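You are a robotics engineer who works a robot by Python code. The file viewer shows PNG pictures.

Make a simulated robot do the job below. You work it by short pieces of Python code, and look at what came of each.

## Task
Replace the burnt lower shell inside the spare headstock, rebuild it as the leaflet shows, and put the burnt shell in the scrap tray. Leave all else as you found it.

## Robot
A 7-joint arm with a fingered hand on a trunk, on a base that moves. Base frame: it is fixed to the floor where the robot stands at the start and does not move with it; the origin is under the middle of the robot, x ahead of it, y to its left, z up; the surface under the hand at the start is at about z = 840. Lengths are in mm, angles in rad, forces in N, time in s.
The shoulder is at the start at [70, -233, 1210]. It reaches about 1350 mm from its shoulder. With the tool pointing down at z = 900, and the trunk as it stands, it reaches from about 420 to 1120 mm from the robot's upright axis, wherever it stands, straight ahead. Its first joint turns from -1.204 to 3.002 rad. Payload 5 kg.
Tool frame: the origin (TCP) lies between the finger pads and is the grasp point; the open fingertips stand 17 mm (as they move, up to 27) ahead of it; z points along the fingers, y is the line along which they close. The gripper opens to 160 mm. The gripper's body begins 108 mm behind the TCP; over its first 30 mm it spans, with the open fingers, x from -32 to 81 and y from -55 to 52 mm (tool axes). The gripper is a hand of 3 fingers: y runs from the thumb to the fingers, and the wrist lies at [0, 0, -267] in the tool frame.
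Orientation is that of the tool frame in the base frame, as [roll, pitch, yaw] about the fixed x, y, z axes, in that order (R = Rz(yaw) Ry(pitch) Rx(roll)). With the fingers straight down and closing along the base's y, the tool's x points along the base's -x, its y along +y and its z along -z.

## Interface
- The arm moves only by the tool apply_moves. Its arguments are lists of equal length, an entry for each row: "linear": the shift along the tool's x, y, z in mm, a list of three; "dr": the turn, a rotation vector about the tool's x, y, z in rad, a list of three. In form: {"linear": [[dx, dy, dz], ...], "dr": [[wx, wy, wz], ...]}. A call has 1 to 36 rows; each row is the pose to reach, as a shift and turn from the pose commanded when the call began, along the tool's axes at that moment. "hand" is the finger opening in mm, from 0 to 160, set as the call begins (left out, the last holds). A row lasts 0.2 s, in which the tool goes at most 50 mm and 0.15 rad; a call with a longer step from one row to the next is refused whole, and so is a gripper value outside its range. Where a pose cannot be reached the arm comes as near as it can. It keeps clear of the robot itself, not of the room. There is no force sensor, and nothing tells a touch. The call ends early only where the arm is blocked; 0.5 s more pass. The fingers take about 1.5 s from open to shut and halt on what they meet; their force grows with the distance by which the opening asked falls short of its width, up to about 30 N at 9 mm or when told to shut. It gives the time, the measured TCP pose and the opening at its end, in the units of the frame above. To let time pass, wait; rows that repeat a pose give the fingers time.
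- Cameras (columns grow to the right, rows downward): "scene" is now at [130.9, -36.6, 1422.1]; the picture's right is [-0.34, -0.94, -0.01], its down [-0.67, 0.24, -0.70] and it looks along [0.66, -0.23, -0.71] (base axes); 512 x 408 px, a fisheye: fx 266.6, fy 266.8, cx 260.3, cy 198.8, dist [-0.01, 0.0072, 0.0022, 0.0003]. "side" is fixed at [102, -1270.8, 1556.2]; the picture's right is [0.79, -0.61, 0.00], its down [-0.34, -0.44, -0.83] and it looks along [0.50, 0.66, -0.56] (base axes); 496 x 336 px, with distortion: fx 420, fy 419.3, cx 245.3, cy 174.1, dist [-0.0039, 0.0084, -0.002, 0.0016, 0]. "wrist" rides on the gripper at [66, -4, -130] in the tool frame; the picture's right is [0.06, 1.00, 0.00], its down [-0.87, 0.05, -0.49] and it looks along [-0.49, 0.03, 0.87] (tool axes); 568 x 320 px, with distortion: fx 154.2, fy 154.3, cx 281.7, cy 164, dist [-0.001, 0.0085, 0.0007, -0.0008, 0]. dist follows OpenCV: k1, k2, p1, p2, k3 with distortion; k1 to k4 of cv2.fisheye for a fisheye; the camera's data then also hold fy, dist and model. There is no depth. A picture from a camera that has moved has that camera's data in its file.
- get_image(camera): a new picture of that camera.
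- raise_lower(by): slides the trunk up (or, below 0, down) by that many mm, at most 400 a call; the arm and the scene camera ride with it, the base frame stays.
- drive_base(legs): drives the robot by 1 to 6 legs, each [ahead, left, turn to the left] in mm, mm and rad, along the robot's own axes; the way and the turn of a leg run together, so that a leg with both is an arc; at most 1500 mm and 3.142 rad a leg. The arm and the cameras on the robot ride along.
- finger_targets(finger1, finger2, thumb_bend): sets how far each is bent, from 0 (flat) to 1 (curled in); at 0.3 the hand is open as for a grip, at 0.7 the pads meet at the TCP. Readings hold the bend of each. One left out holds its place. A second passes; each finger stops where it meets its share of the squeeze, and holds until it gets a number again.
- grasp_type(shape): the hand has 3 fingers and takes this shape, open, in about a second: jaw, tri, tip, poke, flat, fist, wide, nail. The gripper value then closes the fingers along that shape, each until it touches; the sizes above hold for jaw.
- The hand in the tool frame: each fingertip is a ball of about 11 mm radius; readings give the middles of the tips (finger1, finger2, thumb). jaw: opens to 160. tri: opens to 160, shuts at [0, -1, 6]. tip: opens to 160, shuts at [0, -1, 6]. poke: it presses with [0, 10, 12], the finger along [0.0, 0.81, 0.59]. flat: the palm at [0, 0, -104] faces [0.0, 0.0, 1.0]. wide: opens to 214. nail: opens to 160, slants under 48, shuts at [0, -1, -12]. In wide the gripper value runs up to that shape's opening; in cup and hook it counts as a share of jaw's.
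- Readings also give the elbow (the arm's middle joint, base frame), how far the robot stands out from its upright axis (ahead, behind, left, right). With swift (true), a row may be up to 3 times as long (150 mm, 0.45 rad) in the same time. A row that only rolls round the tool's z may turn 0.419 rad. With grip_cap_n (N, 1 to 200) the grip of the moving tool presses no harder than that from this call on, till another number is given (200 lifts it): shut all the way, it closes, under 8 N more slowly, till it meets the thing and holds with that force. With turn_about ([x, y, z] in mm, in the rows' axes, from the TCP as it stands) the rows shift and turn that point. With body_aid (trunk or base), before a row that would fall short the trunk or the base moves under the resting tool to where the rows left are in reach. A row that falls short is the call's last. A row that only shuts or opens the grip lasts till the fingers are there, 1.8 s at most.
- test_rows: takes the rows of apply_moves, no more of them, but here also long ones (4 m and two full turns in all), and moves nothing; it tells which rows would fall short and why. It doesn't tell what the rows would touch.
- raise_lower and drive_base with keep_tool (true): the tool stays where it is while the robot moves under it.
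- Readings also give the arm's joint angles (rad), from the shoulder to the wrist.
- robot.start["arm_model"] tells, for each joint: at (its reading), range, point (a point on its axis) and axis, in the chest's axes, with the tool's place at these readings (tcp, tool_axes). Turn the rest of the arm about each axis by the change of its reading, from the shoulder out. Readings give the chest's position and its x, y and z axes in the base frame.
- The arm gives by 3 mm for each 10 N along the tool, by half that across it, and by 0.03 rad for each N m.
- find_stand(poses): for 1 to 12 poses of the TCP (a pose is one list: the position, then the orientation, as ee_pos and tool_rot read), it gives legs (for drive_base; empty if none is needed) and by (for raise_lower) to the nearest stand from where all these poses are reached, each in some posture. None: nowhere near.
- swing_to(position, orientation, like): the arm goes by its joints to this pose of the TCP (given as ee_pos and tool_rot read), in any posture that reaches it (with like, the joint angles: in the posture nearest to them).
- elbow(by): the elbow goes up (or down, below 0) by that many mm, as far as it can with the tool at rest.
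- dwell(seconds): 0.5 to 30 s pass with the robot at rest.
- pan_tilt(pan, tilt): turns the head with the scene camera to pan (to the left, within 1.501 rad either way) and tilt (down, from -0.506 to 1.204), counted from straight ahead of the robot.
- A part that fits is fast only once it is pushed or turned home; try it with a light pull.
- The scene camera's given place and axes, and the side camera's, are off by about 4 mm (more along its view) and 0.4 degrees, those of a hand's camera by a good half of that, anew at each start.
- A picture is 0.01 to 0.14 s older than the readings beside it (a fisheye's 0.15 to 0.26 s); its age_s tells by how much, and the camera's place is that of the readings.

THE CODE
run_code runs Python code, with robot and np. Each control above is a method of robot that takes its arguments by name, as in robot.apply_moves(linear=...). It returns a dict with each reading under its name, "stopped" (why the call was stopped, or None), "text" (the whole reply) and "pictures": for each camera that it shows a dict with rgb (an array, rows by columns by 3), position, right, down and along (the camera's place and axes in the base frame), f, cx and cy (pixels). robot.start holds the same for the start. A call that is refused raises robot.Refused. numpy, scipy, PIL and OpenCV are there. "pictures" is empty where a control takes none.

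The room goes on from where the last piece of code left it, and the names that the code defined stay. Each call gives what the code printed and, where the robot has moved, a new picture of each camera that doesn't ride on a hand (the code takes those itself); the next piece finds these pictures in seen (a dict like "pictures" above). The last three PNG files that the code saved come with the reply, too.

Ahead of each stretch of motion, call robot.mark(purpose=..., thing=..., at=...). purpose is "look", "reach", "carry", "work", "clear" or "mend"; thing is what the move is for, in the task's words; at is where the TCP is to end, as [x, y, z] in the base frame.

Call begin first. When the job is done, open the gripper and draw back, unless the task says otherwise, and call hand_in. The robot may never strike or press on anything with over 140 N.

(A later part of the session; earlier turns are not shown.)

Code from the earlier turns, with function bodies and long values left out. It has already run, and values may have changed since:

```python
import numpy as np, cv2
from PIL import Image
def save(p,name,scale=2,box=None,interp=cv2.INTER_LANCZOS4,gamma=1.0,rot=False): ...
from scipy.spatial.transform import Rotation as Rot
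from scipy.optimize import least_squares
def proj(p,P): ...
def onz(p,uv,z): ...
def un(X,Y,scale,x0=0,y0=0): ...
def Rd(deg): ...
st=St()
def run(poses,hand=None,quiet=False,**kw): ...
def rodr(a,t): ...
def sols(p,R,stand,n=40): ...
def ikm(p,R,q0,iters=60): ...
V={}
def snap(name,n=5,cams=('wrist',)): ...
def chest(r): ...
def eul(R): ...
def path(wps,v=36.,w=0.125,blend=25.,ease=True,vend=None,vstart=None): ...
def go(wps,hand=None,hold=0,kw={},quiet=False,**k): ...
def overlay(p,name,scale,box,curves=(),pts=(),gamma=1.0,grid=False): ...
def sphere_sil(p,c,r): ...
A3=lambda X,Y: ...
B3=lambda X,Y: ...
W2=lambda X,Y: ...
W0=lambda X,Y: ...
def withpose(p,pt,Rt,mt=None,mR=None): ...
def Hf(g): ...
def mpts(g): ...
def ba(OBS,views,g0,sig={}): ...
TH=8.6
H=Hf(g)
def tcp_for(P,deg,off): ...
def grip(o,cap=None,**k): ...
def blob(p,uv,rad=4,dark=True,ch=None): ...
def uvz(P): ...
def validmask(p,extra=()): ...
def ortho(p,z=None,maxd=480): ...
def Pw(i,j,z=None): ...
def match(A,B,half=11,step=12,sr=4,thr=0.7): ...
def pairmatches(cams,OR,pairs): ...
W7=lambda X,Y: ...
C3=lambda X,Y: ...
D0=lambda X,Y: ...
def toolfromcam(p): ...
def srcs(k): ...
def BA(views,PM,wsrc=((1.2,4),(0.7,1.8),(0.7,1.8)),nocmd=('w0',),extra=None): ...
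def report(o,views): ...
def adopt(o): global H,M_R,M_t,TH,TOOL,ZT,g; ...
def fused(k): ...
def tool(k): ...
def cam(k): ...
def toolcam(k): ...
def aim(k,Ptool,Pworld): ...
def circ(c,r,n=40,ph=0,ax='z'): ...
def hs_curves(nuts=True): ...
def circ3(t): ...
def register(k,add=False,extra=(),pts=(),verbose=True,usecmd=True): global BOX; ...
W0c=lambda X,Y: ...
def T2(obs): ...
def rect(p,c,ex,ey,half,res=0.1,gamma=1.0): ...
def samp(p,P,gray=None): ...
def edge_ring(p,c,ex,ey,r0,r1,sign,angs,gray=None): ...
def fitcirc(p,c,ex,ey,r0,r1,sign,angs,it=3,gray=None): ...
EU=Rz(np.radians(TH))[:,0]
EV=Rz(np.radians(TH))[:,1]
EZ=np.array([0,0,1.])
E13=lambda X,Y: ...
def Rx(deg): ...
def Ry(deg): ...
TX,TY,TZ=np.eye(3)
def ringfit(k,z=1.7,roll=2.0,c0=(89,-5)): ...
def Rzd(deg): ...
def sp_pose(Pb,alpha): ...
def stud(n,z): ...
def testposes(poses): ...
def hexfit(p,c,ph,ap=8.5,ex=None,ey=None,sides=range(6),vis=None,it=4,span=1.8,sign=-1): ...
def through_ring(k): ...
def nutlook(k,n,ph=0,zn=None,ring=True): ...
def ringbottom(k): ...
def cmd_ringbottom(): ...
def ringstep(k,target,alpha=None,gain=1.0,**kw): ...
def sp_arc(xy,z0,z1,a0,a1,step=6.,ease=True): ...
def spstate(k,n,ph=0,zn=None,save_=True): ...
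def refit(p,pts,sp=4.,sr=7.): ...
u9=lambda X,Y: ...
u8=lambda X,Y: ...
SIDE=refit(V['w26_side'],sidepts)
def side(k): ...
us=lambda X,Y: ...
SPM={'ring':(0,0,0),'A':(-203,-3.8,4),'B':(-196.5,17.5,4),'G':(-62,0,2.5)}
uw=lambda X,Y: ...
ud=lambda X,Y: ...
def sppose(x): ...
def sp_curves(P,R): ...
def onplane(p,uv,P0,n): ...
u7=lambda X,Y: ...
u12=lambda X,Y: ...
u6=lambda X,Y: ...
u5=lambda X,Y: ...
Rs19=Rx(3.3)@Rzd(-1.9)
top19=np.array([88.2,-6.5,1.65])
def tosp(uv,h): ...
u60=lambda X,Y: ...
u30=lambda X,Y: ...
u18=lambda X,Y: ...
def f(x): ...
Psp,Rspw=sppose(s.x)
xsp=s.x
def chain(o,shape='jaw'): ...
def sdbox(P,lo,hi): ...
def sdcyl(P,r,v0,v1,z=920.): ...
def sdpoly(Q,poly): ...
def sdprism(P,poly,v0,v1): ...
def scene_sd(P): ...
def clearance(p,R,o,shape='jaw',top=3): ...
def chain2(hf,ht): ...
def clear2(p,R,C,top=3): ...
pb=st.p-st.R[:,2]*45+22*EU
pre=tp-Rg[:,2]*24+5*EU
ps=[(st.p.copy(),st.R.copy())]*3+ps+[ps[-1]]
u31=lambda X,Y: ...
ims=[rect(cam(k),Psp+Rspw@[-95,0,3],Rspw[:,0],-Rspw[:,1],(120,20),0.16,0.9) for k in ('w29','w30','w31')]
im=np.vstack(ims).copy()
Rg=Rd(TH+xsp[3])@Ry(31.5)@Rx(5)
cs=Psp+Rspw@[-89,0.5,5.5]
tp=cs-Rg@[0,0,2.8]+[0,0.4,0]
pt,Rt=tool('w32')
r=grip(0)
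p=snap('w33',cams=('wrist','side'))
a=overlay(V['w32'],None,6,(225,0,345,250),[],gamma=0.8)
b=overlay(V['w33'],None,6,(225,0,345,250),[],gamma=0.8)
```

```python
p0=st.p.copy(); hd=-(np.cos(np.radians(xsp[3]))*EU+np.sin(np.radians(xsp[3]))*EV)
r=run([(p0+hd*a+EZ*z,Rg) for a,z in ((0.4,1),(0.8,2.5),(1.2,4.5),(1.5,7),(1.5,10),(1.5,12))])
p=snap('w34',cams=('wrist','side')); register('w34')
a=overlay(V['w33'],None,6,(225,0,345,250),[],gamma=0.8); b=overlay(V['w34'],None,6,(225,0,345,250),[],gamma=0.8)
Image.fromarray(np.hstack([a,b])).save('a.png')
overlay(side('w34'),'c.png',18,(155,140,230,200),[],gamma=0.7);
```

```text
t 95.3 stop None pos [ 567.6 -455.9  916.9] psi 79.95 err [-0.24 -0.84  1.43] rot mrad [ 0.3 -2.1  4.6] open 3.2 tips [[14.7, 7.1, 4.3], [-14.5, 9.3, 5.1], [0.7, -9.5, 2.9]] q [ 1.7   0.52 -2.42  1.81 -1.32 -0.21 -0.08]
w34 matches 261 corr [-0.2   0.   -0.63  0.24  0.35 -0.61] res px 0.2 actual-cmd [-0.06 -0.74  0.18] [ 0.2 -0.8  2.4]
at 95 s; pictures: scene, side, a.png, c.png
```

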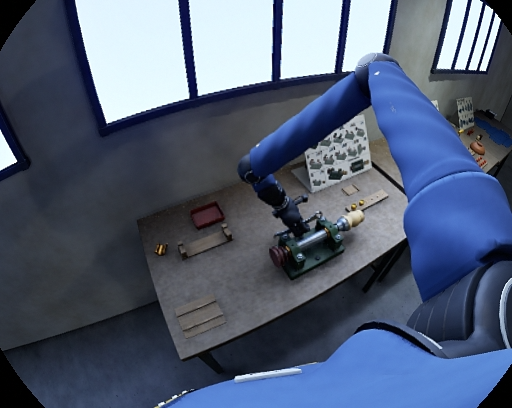

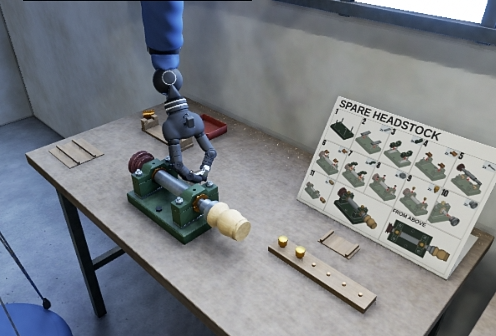

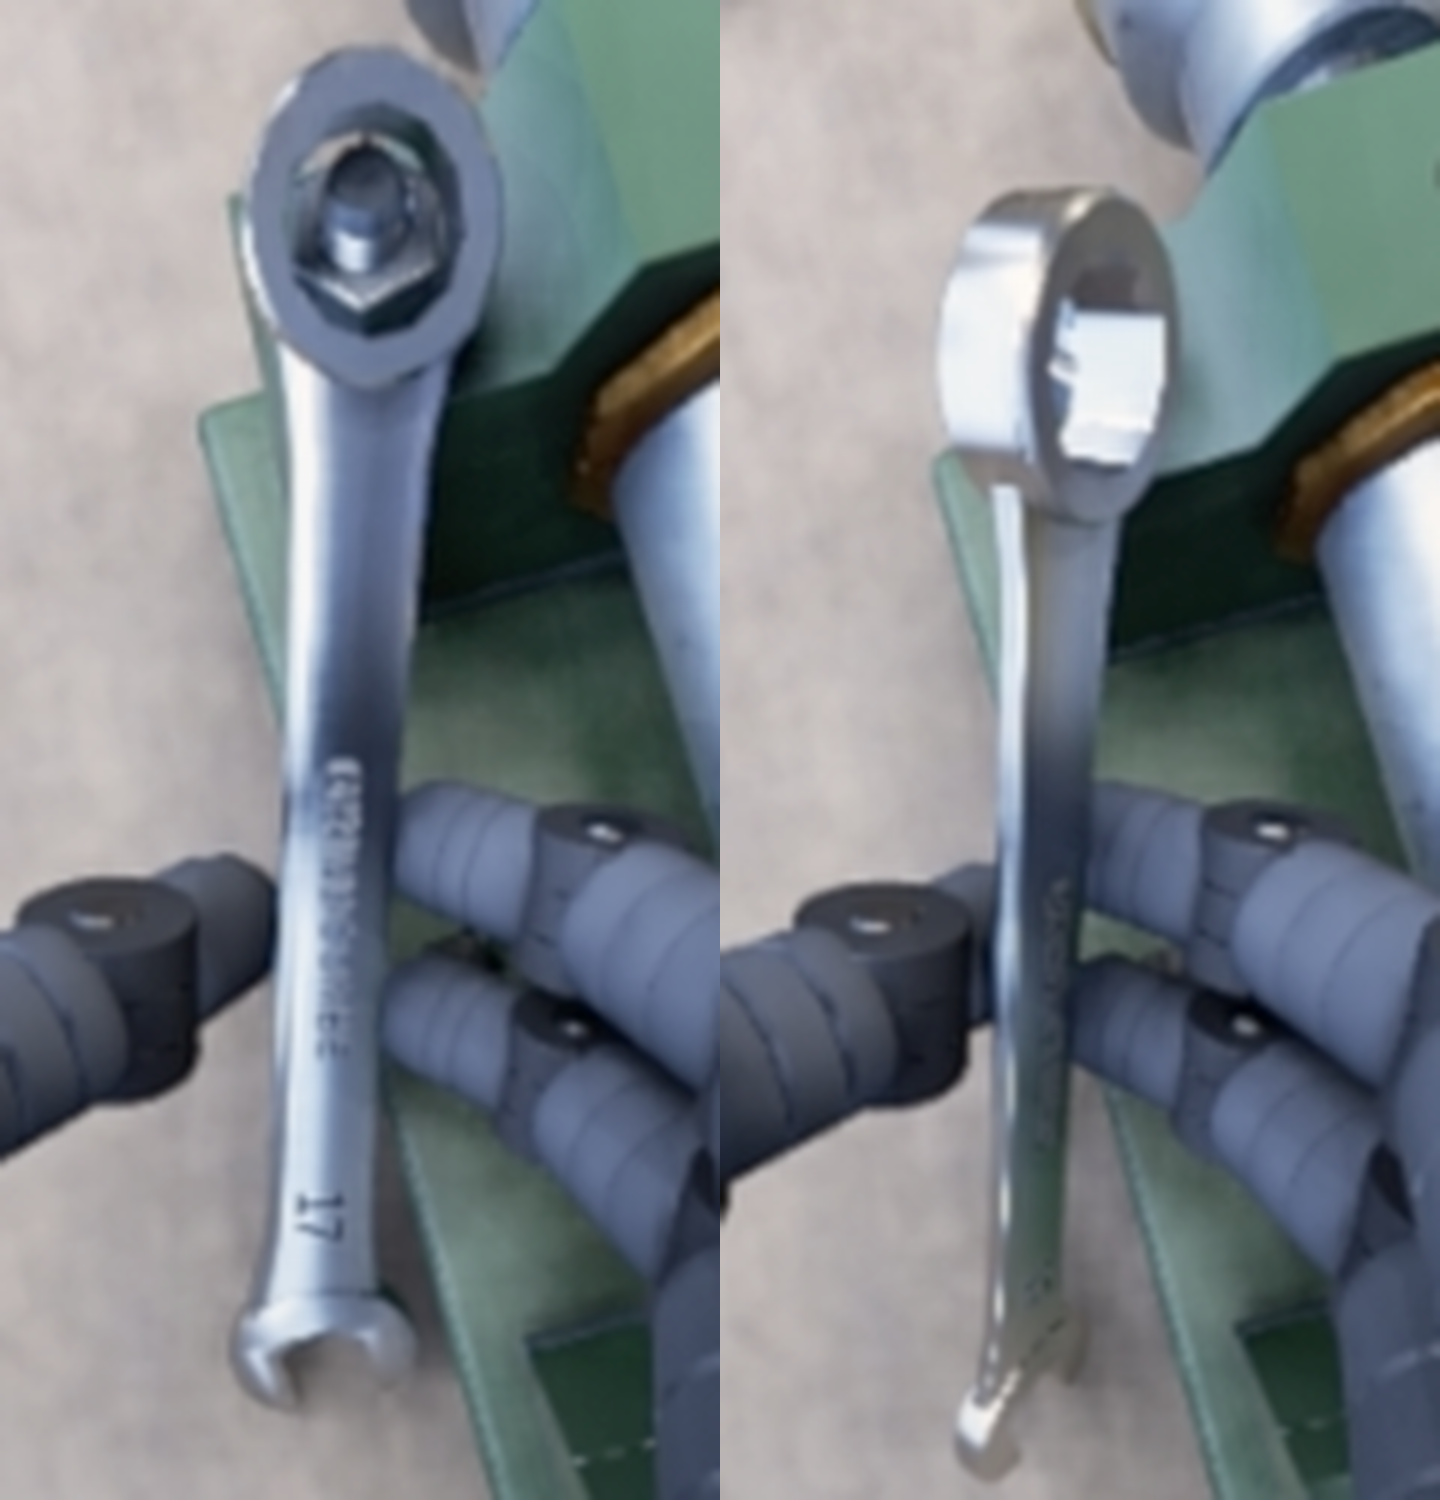

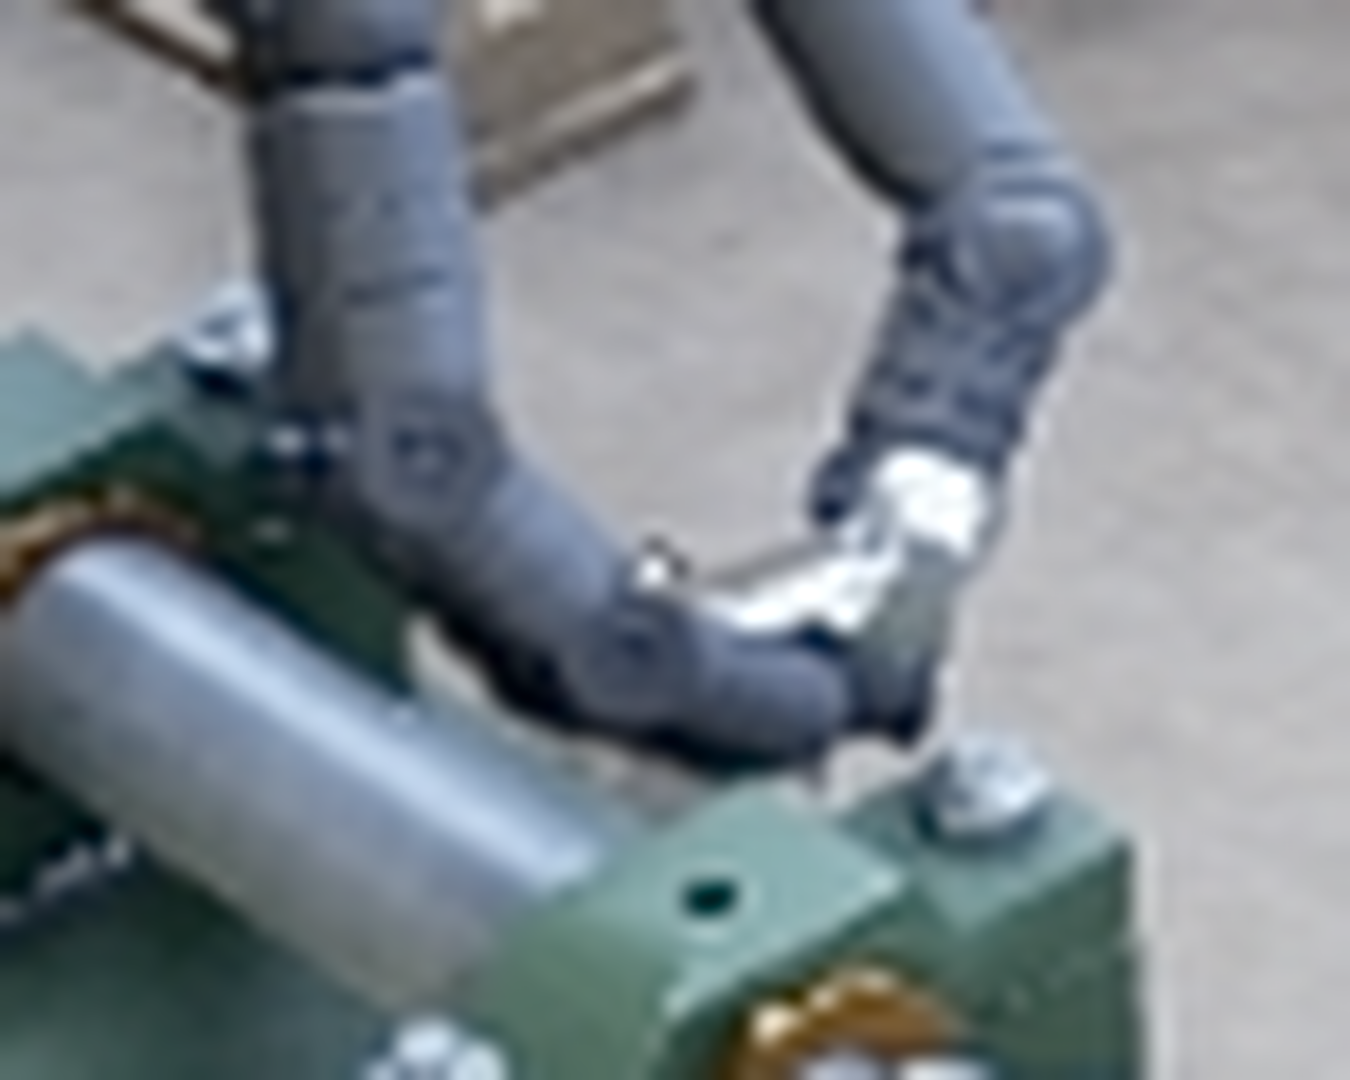

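```python
ob=[('A',u31(265,1478)),('B',u31(343,1382)),('G',u31(340,880))]
rimT=[u31(395,190),u31(459,350),u31(372,522),u31(310,370),u31(440,235),u31(440,470),u31(325,270),u31(322,480)]
rimB=[u31(218,350),u31(240,235),u31(228,430)]
c34=cam('w34')
def f(x):
    P,R=sppose(x); r=[(proj(c34,P+R@np.array(SPM[n]))[0]-uv)/0.6 for n,uv in ob]
    for pts_,h in ((rimT,0),(rimB,11)):
        C=proj(c34,P+circ((0,0,h),13.5,200)@R.T); r.append([np.linalg.norm(C-uv,axis=1).min()/0.5 for uv in pts_])
    r.append((proj(SIDE,P+R@[0,0,5.5])[0]-un(905,590,18,155,140))/0.7)
    return np.concatenate(r)
s=least_squares(f,[50,-70,965,69,32,65],diff_step=1e-3,x_scale=1); print(s.x,s.fun.round(1))
Psp,Rspw=sppose(s.x); pt,Rt=tool('w34')
print('tips',uvz(Psp+Rspw@[-203,-3.5,5.5]),uvz(Psp+Rspw@[-198,17.6,5.5]),uvz(Psp+Rspw@[-188,22,5.5]))
print('in tool: ring',Rt.T@(Psp+Rspw@[0,0,5.5]-pt),'d75',Rt.T@(Psp+Rspw@[-75,0,5.5]-pt),Rot.from_matrix(Rt.T@Rspw).as_euler('ZYX',degrees=True))
overlay(c34,'a.png',6,(225,0,345,255),sp_curves(Psp,Rspw),gamma=0.8)
snap('w34',5,('scene',)); save(V['w34_scene'],'c.png',14,(262,185,350,260),gamma=0.7)
```

```text
[ 52.17 -61.14 970.31  67.3   35.01  58.81] [ 2.7 -1.6 -2.4  2.7 -1.6 -3.2  2.1  1.   0.9  1.3  0.6  2.1  0.5  1.3  0.4  2.5  0.4  1.  -1.5]
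tips [122.37  89.81 853.96] [106.72  80.69 842.05] [100.62  72.02 844.7 ]
in tool: ring [ 75.04  -2.94 -15.21] d75 [  0.2   -4.03 -10.47] [ 0.84  3.62 53.02]
at 95 s; pictures: a.png, c.png
```

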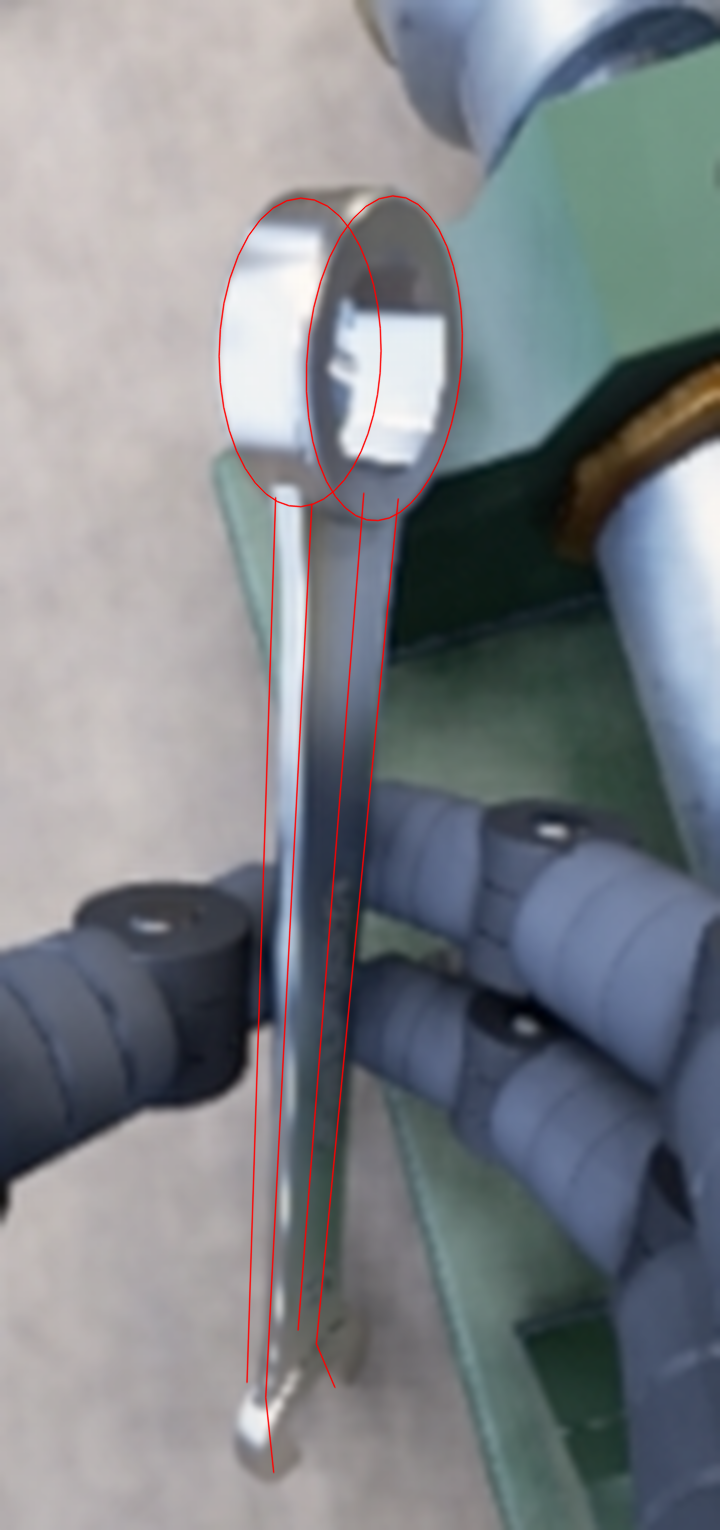

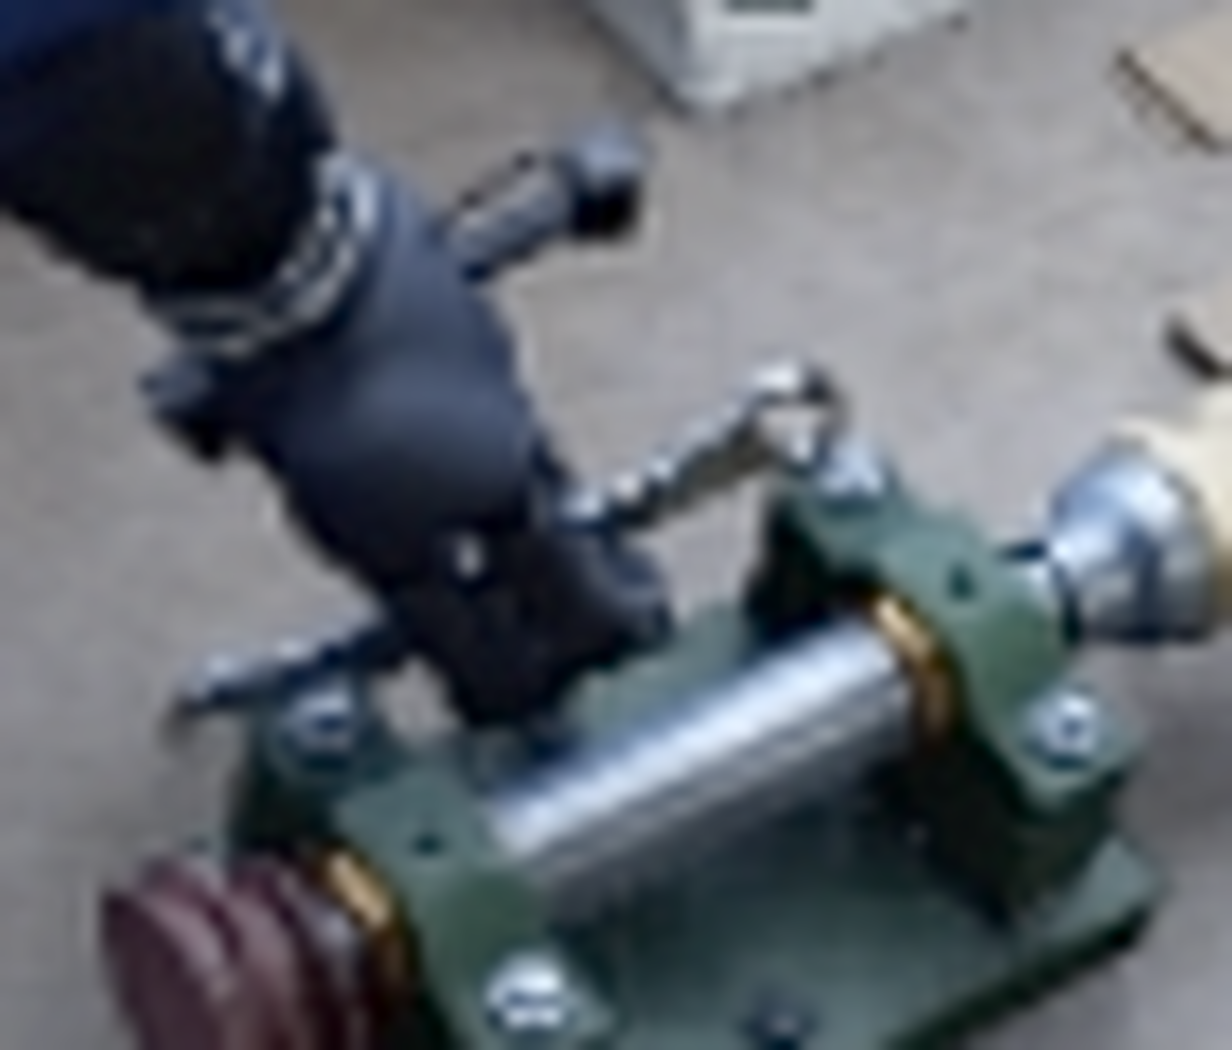

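```python
Ptip=Psp+Rspw@[-198,17.6,5.5]; Ptip[2]=841
p0,R0c=st.p.copy(),st.R.copy()
ax=np.cross(EZ,Rspw[:,0]); ax/=np.linalg.norm(ax)   # horizontal axis; turning about it lowers the ring end
def piv(yaw,dp):
    Q=Rzd(yaw)@Rot.from_rotvec(ax*np.radians(dp)).as_matrix(); return Ptip+Q@(p0-Ptip),Q@R0c
pe,Re=piv(43,28); print(uvz(pe),Rot.from_matrix(Rd(TH+110).T@Re).as_euler('ZYX',degrees=True))
for dp in (24,26,27,28):
    pe,Re=piv(43,dp); print(dp,clear2(pe,Re,chain2(8,10),2),clear2(pe,Re,chain2(28,28),2))
for yaw,dp in [(6,0),(12,0),(20,4),(28,10),(36,18)]: print(yaw,dp,clear2(*piv(yaw,dp),chain2(8,10),1))
```

```text
[154.18 -30.25 861.26] [-1.4   3.51  5.61]
24 [(7.8, 'table', [-15.0, 7.0, 17.0]), (33.6, 'base', [-15.0, 34.0, -27.0])] [(5.9, 'table', [-15.0, 27.0, 17.0]), (17.4, 'base', [-15.0, 51.0, -19.0])]
26 [(4.1, 'table', [-15.0, 7.0, 17.0]), (32.5, 'base', [-15.0, 34.0, -27.0])] [(2.2, 'table', [-15.0, 27.0, 17.0]), (16.3, 'base', [-15.0, 51.0, -19.0])]
27 [(2.2, 'table', [-15.0, 7.0, 17.0]), (32.0, 'base', [-15.0, 34.0, -27.0])] [(0.3, 'table', [-15.0, 27.0, 17.0]), (15.9, 'base', [-15.0, 51.0, -19.0])]
28 [(0.4, 'table', [-15.0, 7.0, 17.0]), (31.4, 'base', [-15.0, 37.0, -36.0])] [(-1.6, 'table', [-15.0, 27.0, 17.0]), (15.5, 'base', [-15.0, 53.0, -27.0])]
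6 0 [(20.1, 'bolt', [-15.0, 8.0, 6.0])]
12 0 [(24.7, 'bolt', [-15.0, 16.0, -1.0])]
20 4 [(25.2, 'bolt', [-15.0, 24.0, -8.0])]
28 10 [(25.3, 'base', [-15.0, 28.0, -11.0])]
36 18 [(18.9, 'table', [-15.0, 7.0, 17.0])]
at 95 s; pictures: none, as the robot has not moved
```

```python
pe,Re=piv(43,26.5); Re=Re@Rx(-9)
print(clear2(pe,Re,chain2(8,10),1),clear2(pe,Re,chain2(26,26),1))
robot.mark(purpose='mend',thing='lay the spanner flat on the bench',at=pe.tolist())
ts=np.array([0.02,0.06,0.12,0.2,0.29,0.38,0.47,0.56,0.65,0.74,0.82,0.89,0.95,0.985,1])
ps=[]
for t in ts:
    yaw=43*min(1,t*1.15); dp=26.5*np.clip((t-0.18)/0.82,0,1); p_,R_=piv(yaw,dp); ps.append((p_,R_@Rx(-9*t)))
r=run(ps)
p=snap('w35',cams=('wrist','side')); register('w35')
save(p,'a.png',2.5,gamma=0.8); save(V['w35_side'],'b.png',12,(170,130,270,215),gamma=0.8)
```

```text
[(4.2, 'table', [-15.0, 7.0, 17.0])] [(3.9, 'table', [0.0, -27.0, 17.0])]
t 98.6 stop None pos [ 649.4 -463.   863.8] psi 119.88 err [ 0.56 -1.12 -0.6 ] rot mrad [-2.2 -1.4  5.2] open 0.0 tips [[14.0, 5.7, 5.4], [-15.7, 6.7, 4.2], [-0.2, -7.2, 3.4]] q [ 1.57  0.79 -2.16  1.61 -1.06 -0.1  -1.27]
w35 matches 118 corr [-0.11  0.66  0.76 -0.1  -1.04  2.04] res px 0.55 actual-cmd [ 0.05 -0.56 -0.03] [-2.3 -3.3  5.9]
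at 99 s; pictures: scene, side, a.png, b.png
```

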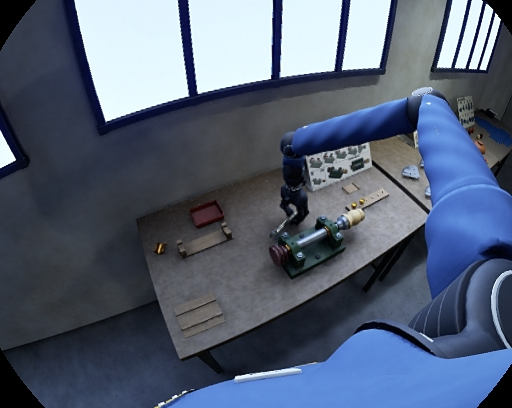

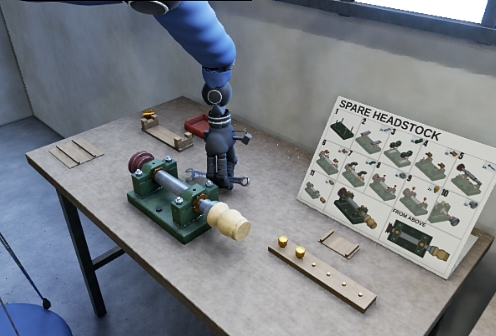

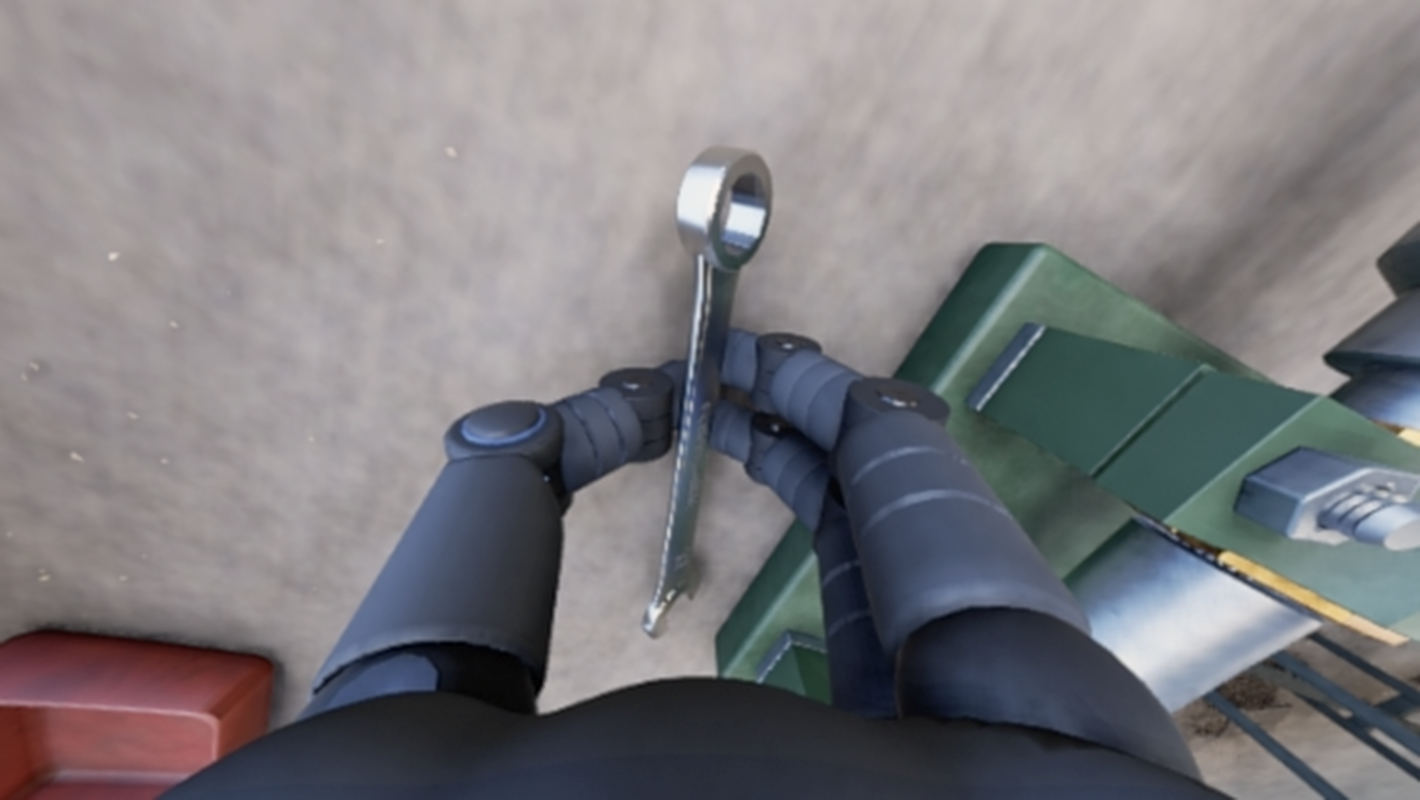

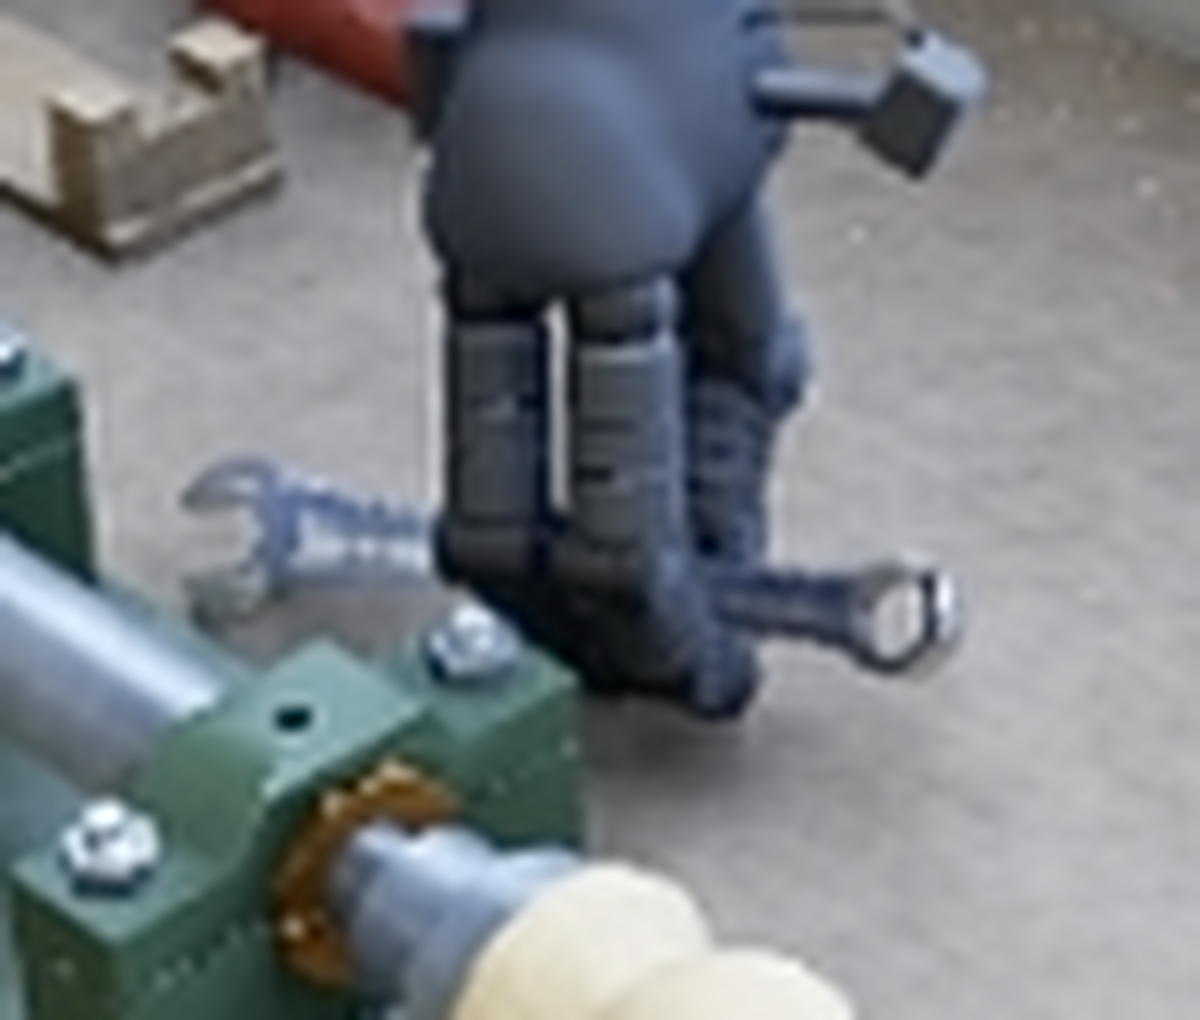

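```python
r=grip(12)
r=run([(st.p,st.R)]*3,hand=38)
p=snap('w36',cams=('wrist','side')); register('w36')
save(p,'a.png',2.5,gamma=0.8); save(V['w36_side'],'b.png',12,(170,130,270,215),gamma=0.8)
save(V['w35'],'c.png',12,(470,150,568,250),gamma=0.8)
```

```text
t 99.4 stop None pos [ 649.3 -462.9  864. ] psi 119.84 err [ 0.46 -1.02 -0.4 ] rot mrad [ 0.1 -3.5  4.4] open 11.6 tips [[14.8, 16.3, 6.4], [-14.3, 15.7, 6.6], [0.1, -16.9, 4.8]] q [ 1.57  0.79 -2.16  1.61 -1.06 -0.1  -1.27]
t 100.8 stop None pos [ 649.2 -462.8  864.3] psi 119.84 err [ 0.36 -0.92 -0.1 ] rot mrad [ 0.1 -3.5  4.4] open 39.1 tips [[16.0, 30.3, 6.7], [-14.8, 28.7, 5.9], [0.3, -31.2, 5.5]] q [ 1.57  0.79 -2.16  1.61 -1.06 -0.1  -1.27]
w36 matches 119 corr [-0.    0.47  0.05 -1.29 -0.15  1.27] res px 0.49 actual-cmd [ 0.01 -0.57 -0.35] [-2.3 -3.8  4.8]
at 101 s; pictures: scene, side, a.png, b.png, c.png
```

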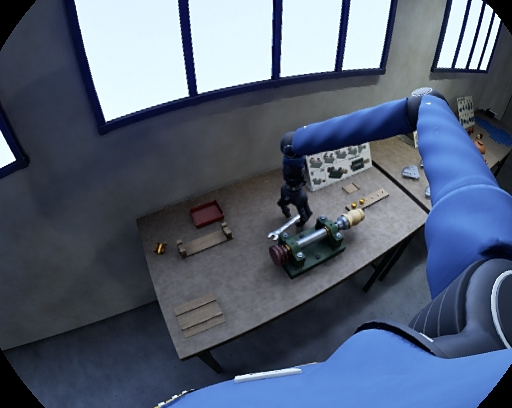

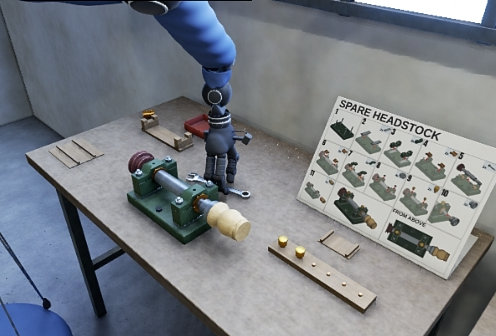

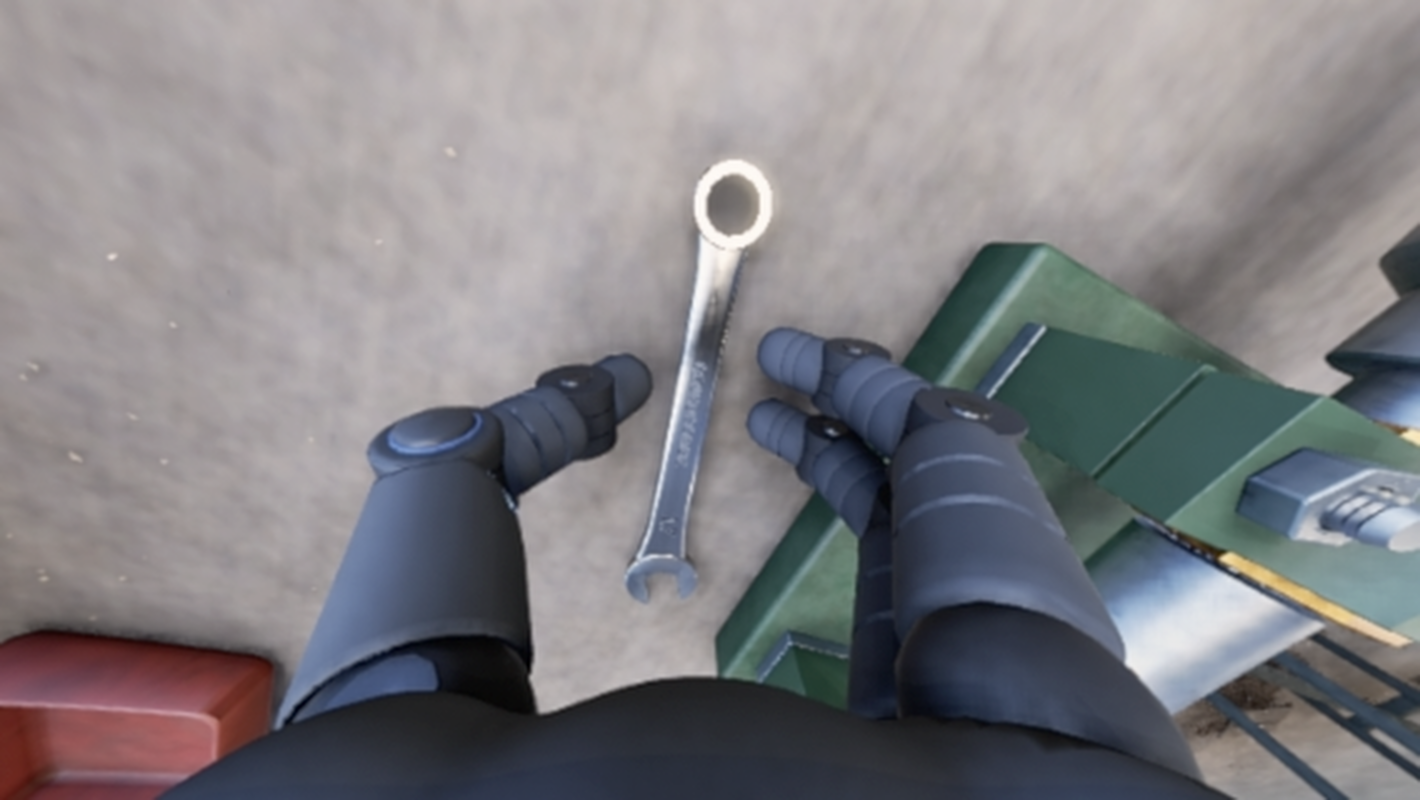

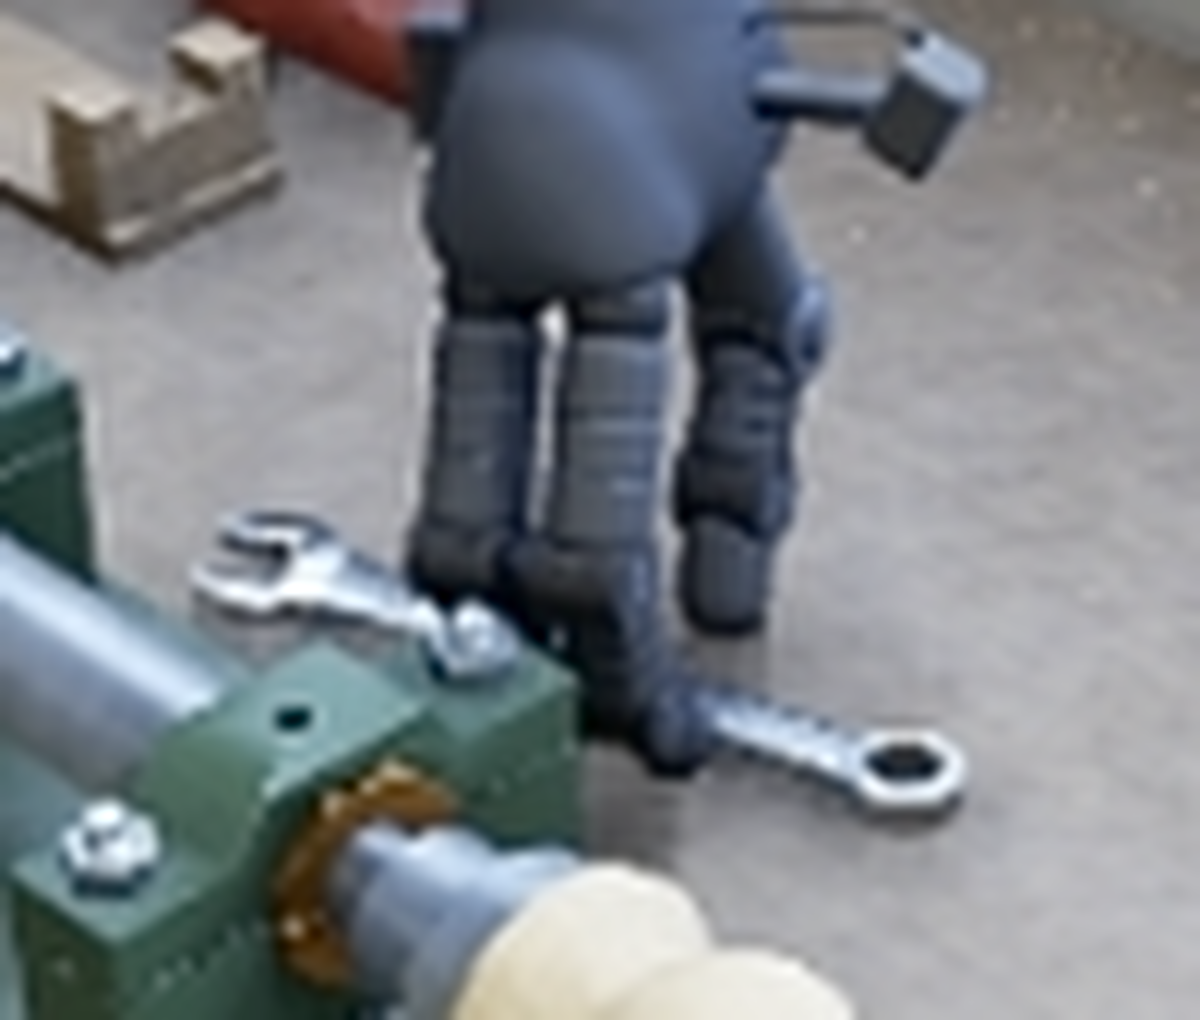

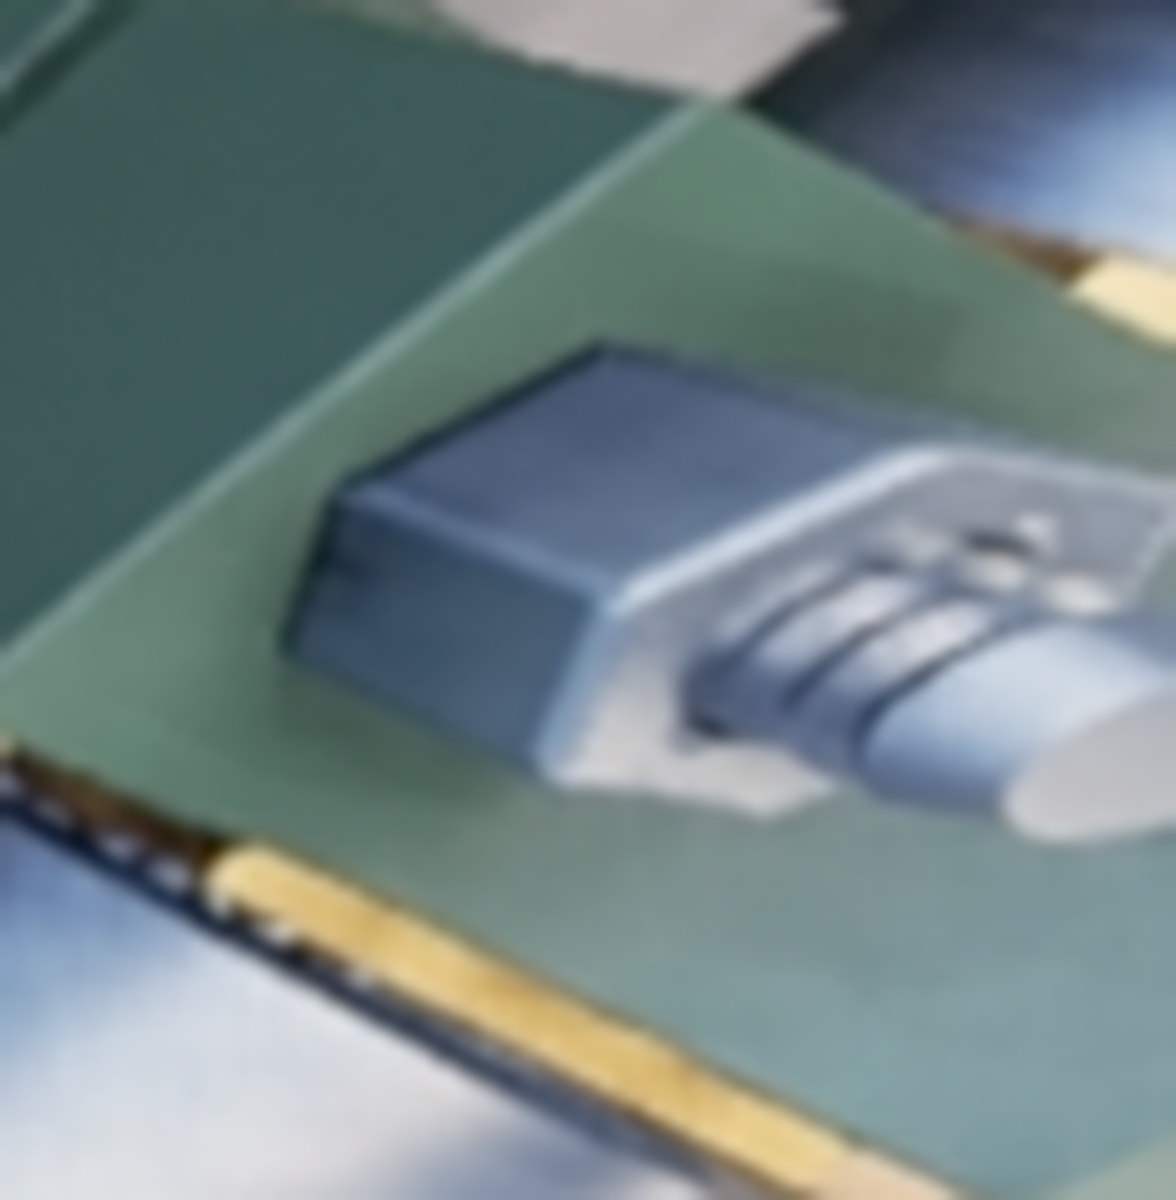

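```python
uc=lambda X,Y:un(X,Y,12,470,150)
c35=cam('w35')
pts35={'b0':uc(600,343),'b1':uc(335,497),'b2':uc(283,652),'t0':uc(925,447),'t1':uc(607,600),'t2':uc(535,770),'t3':uc(770,820)}
def f(x):
    u0,v0,zb,zt,ph,rc,dz=x; r=[]
    for i in range(4):
        a=np.radians(ph+60*i); 
        for nm,z in (('b',zb),('t',zt)):
            if nm+str(i) in pts35: r+=list(proj(c35,H(u0+rc*np.cos(a),v0+rc*np.sin(a),z))[0]-pts35[nm+str(i)])
    r+=[(u0-47.9)/0.3,(v0+85.7)/0.3,(rc-9.7)/0.1,dz]
    return r
s=least_squares(f,[48,-85.7,937,945,-48,9.7,0]); print(s.x,s.fun.round(1))
print('cap corner (-v) z if on line',uvz(onplane(c35,uc(712,100),H(61.6,0,0),EU)),uvz(onplane(c35,uc(712,100),H(0,-102.4,0),EV)))
print('cap edge',uvz(onplane(c35,uc(0,662),H(61.6,0,0),EU)),uvz(onplane(c35,uc(350,388),H(61.6,0,0),EU)))
print('stud top',uvz(onplane(c35,uc(1007,800),H(47.9+2.8,-85.7+2.8,0),(EU+EV)/2**.5)))
x=s.x
overlay(c35,'c.png',12,(470,150,568,250),[circ(H(x[0],x[1],z),9.75,6,np.radians(TH+x[4])) for z in (x[2],x[3])]+[circ(H(x[0],x[1],z),4.2) for z in (946,947.5,949,951.2,953)]+hs_curves(False),gamma=0.8);
```

```text
[ 47.93 -86.24 938.17 945.64 -45.38   9.7    0.  ] [-0.2  0.4  0.3  0.3 -0.2 -0.   0.2  0.7 -0.1  0.7  0.4  1.1 -1.4 -0.6  0.1 -1.8 -0.   0. ]
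cap corner (-v) z if on line [  61.6  -102.12  937.65] [  60.23 -102.4   936.94]
cap edge [ 61.6  -71.6  937.71] [ 61.6  -87.8  937.91]
stud top [ 50.85 -83.05 952.15]
at 101 s; pictures: c.png
```

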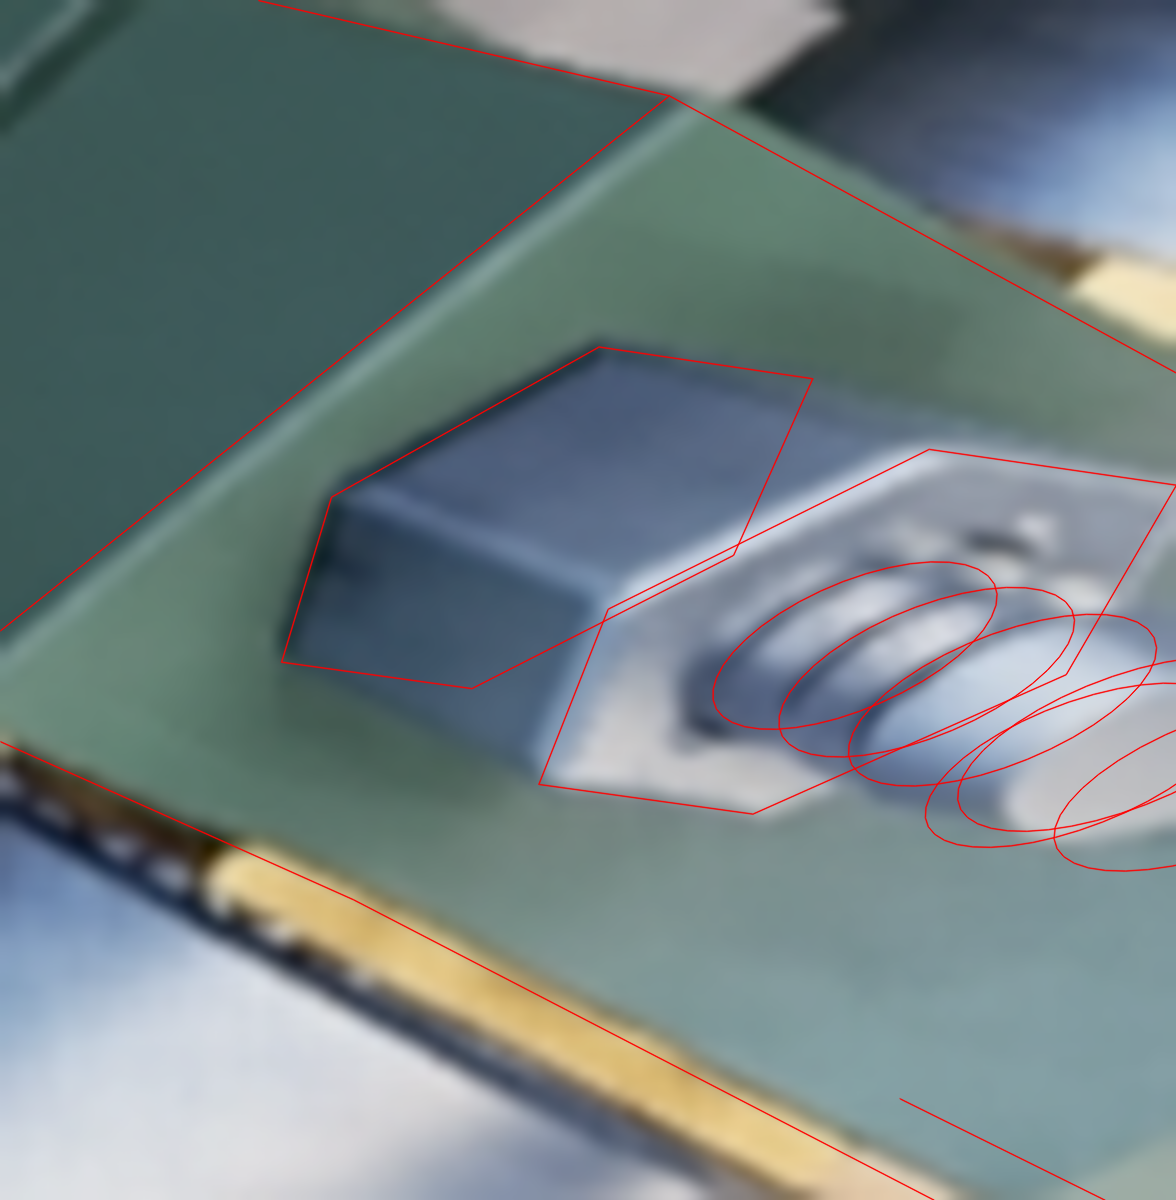

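```python
tc=toolcam('w30')
for xx in (7,8.5,10):
    print(xx,'thumb nail corner',onplane(tc,u30(312,903),[xx,0,0],TX),'f2 nail corner',onplane(tc,u30(577,1010),[xx-15,0,0],TX))
print('DIP',onplane(tc,u30(858,866),[25,0,0],TX),onplane(tc,u30(50,918),[11,0,0],TX))
save(V['w30'],'a.png',14,(228,128,330,195),gamma=0.55)
c36=cam('w36')
c,rr,e=fitcirc(c36,onz(c36,un(734,204,2.5),851.4),EU,EV,11.5,16.5,-1,np.radians(np.arange(-200,60,5))); print('ring',uvz(c),rr)
P17=onz(c36,un(669,526,2.5),847); print(uvz(P17),np.linalg.norm((P17-c)[:2]))
al=np.degrees(np.arctan2(*(uvz(P17)-uvz(c))[[1,0]])); print('alpha',al)
ex=(c-P17)*[1,1,0]; ex/=np.linalg.norm(ex)
im=rect(c36,np.r_[c[:2],847]-95*ex,ex,np.cross(EZ,ex),(120,25),0.16,1.0).copy(); im[im.shape[0]//2,:]=(255,0,0); Image.fromarray(im).save('b.png')
ringT=c.copy(); exT=ex.copy(); alT=al
```

```text
7 thumb nail corner [  7.   -22.17  -3.16] f2 nail corner [-8.   19.87 -5.33]
8.5 thumb nail corner [  8.5  -21.68  -6.38] f2 nail corner [-6.5  19.42 -7.85]
10 thumb nail corner [ 10.   -21.19  -9.59] f2 nail corner [ -5.    18.97 -10.38]
DIP [ 25.    50.17 -21.17] [ 11.   -53.92 -21.02]
ring [170.31 -93.07 851.4 ] 13.516851229919025
[135.15  48.07 847.  ] 145.44908417705753
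alpha 103.99151016541909
at 101 s; pictures: a.png, b.png
```

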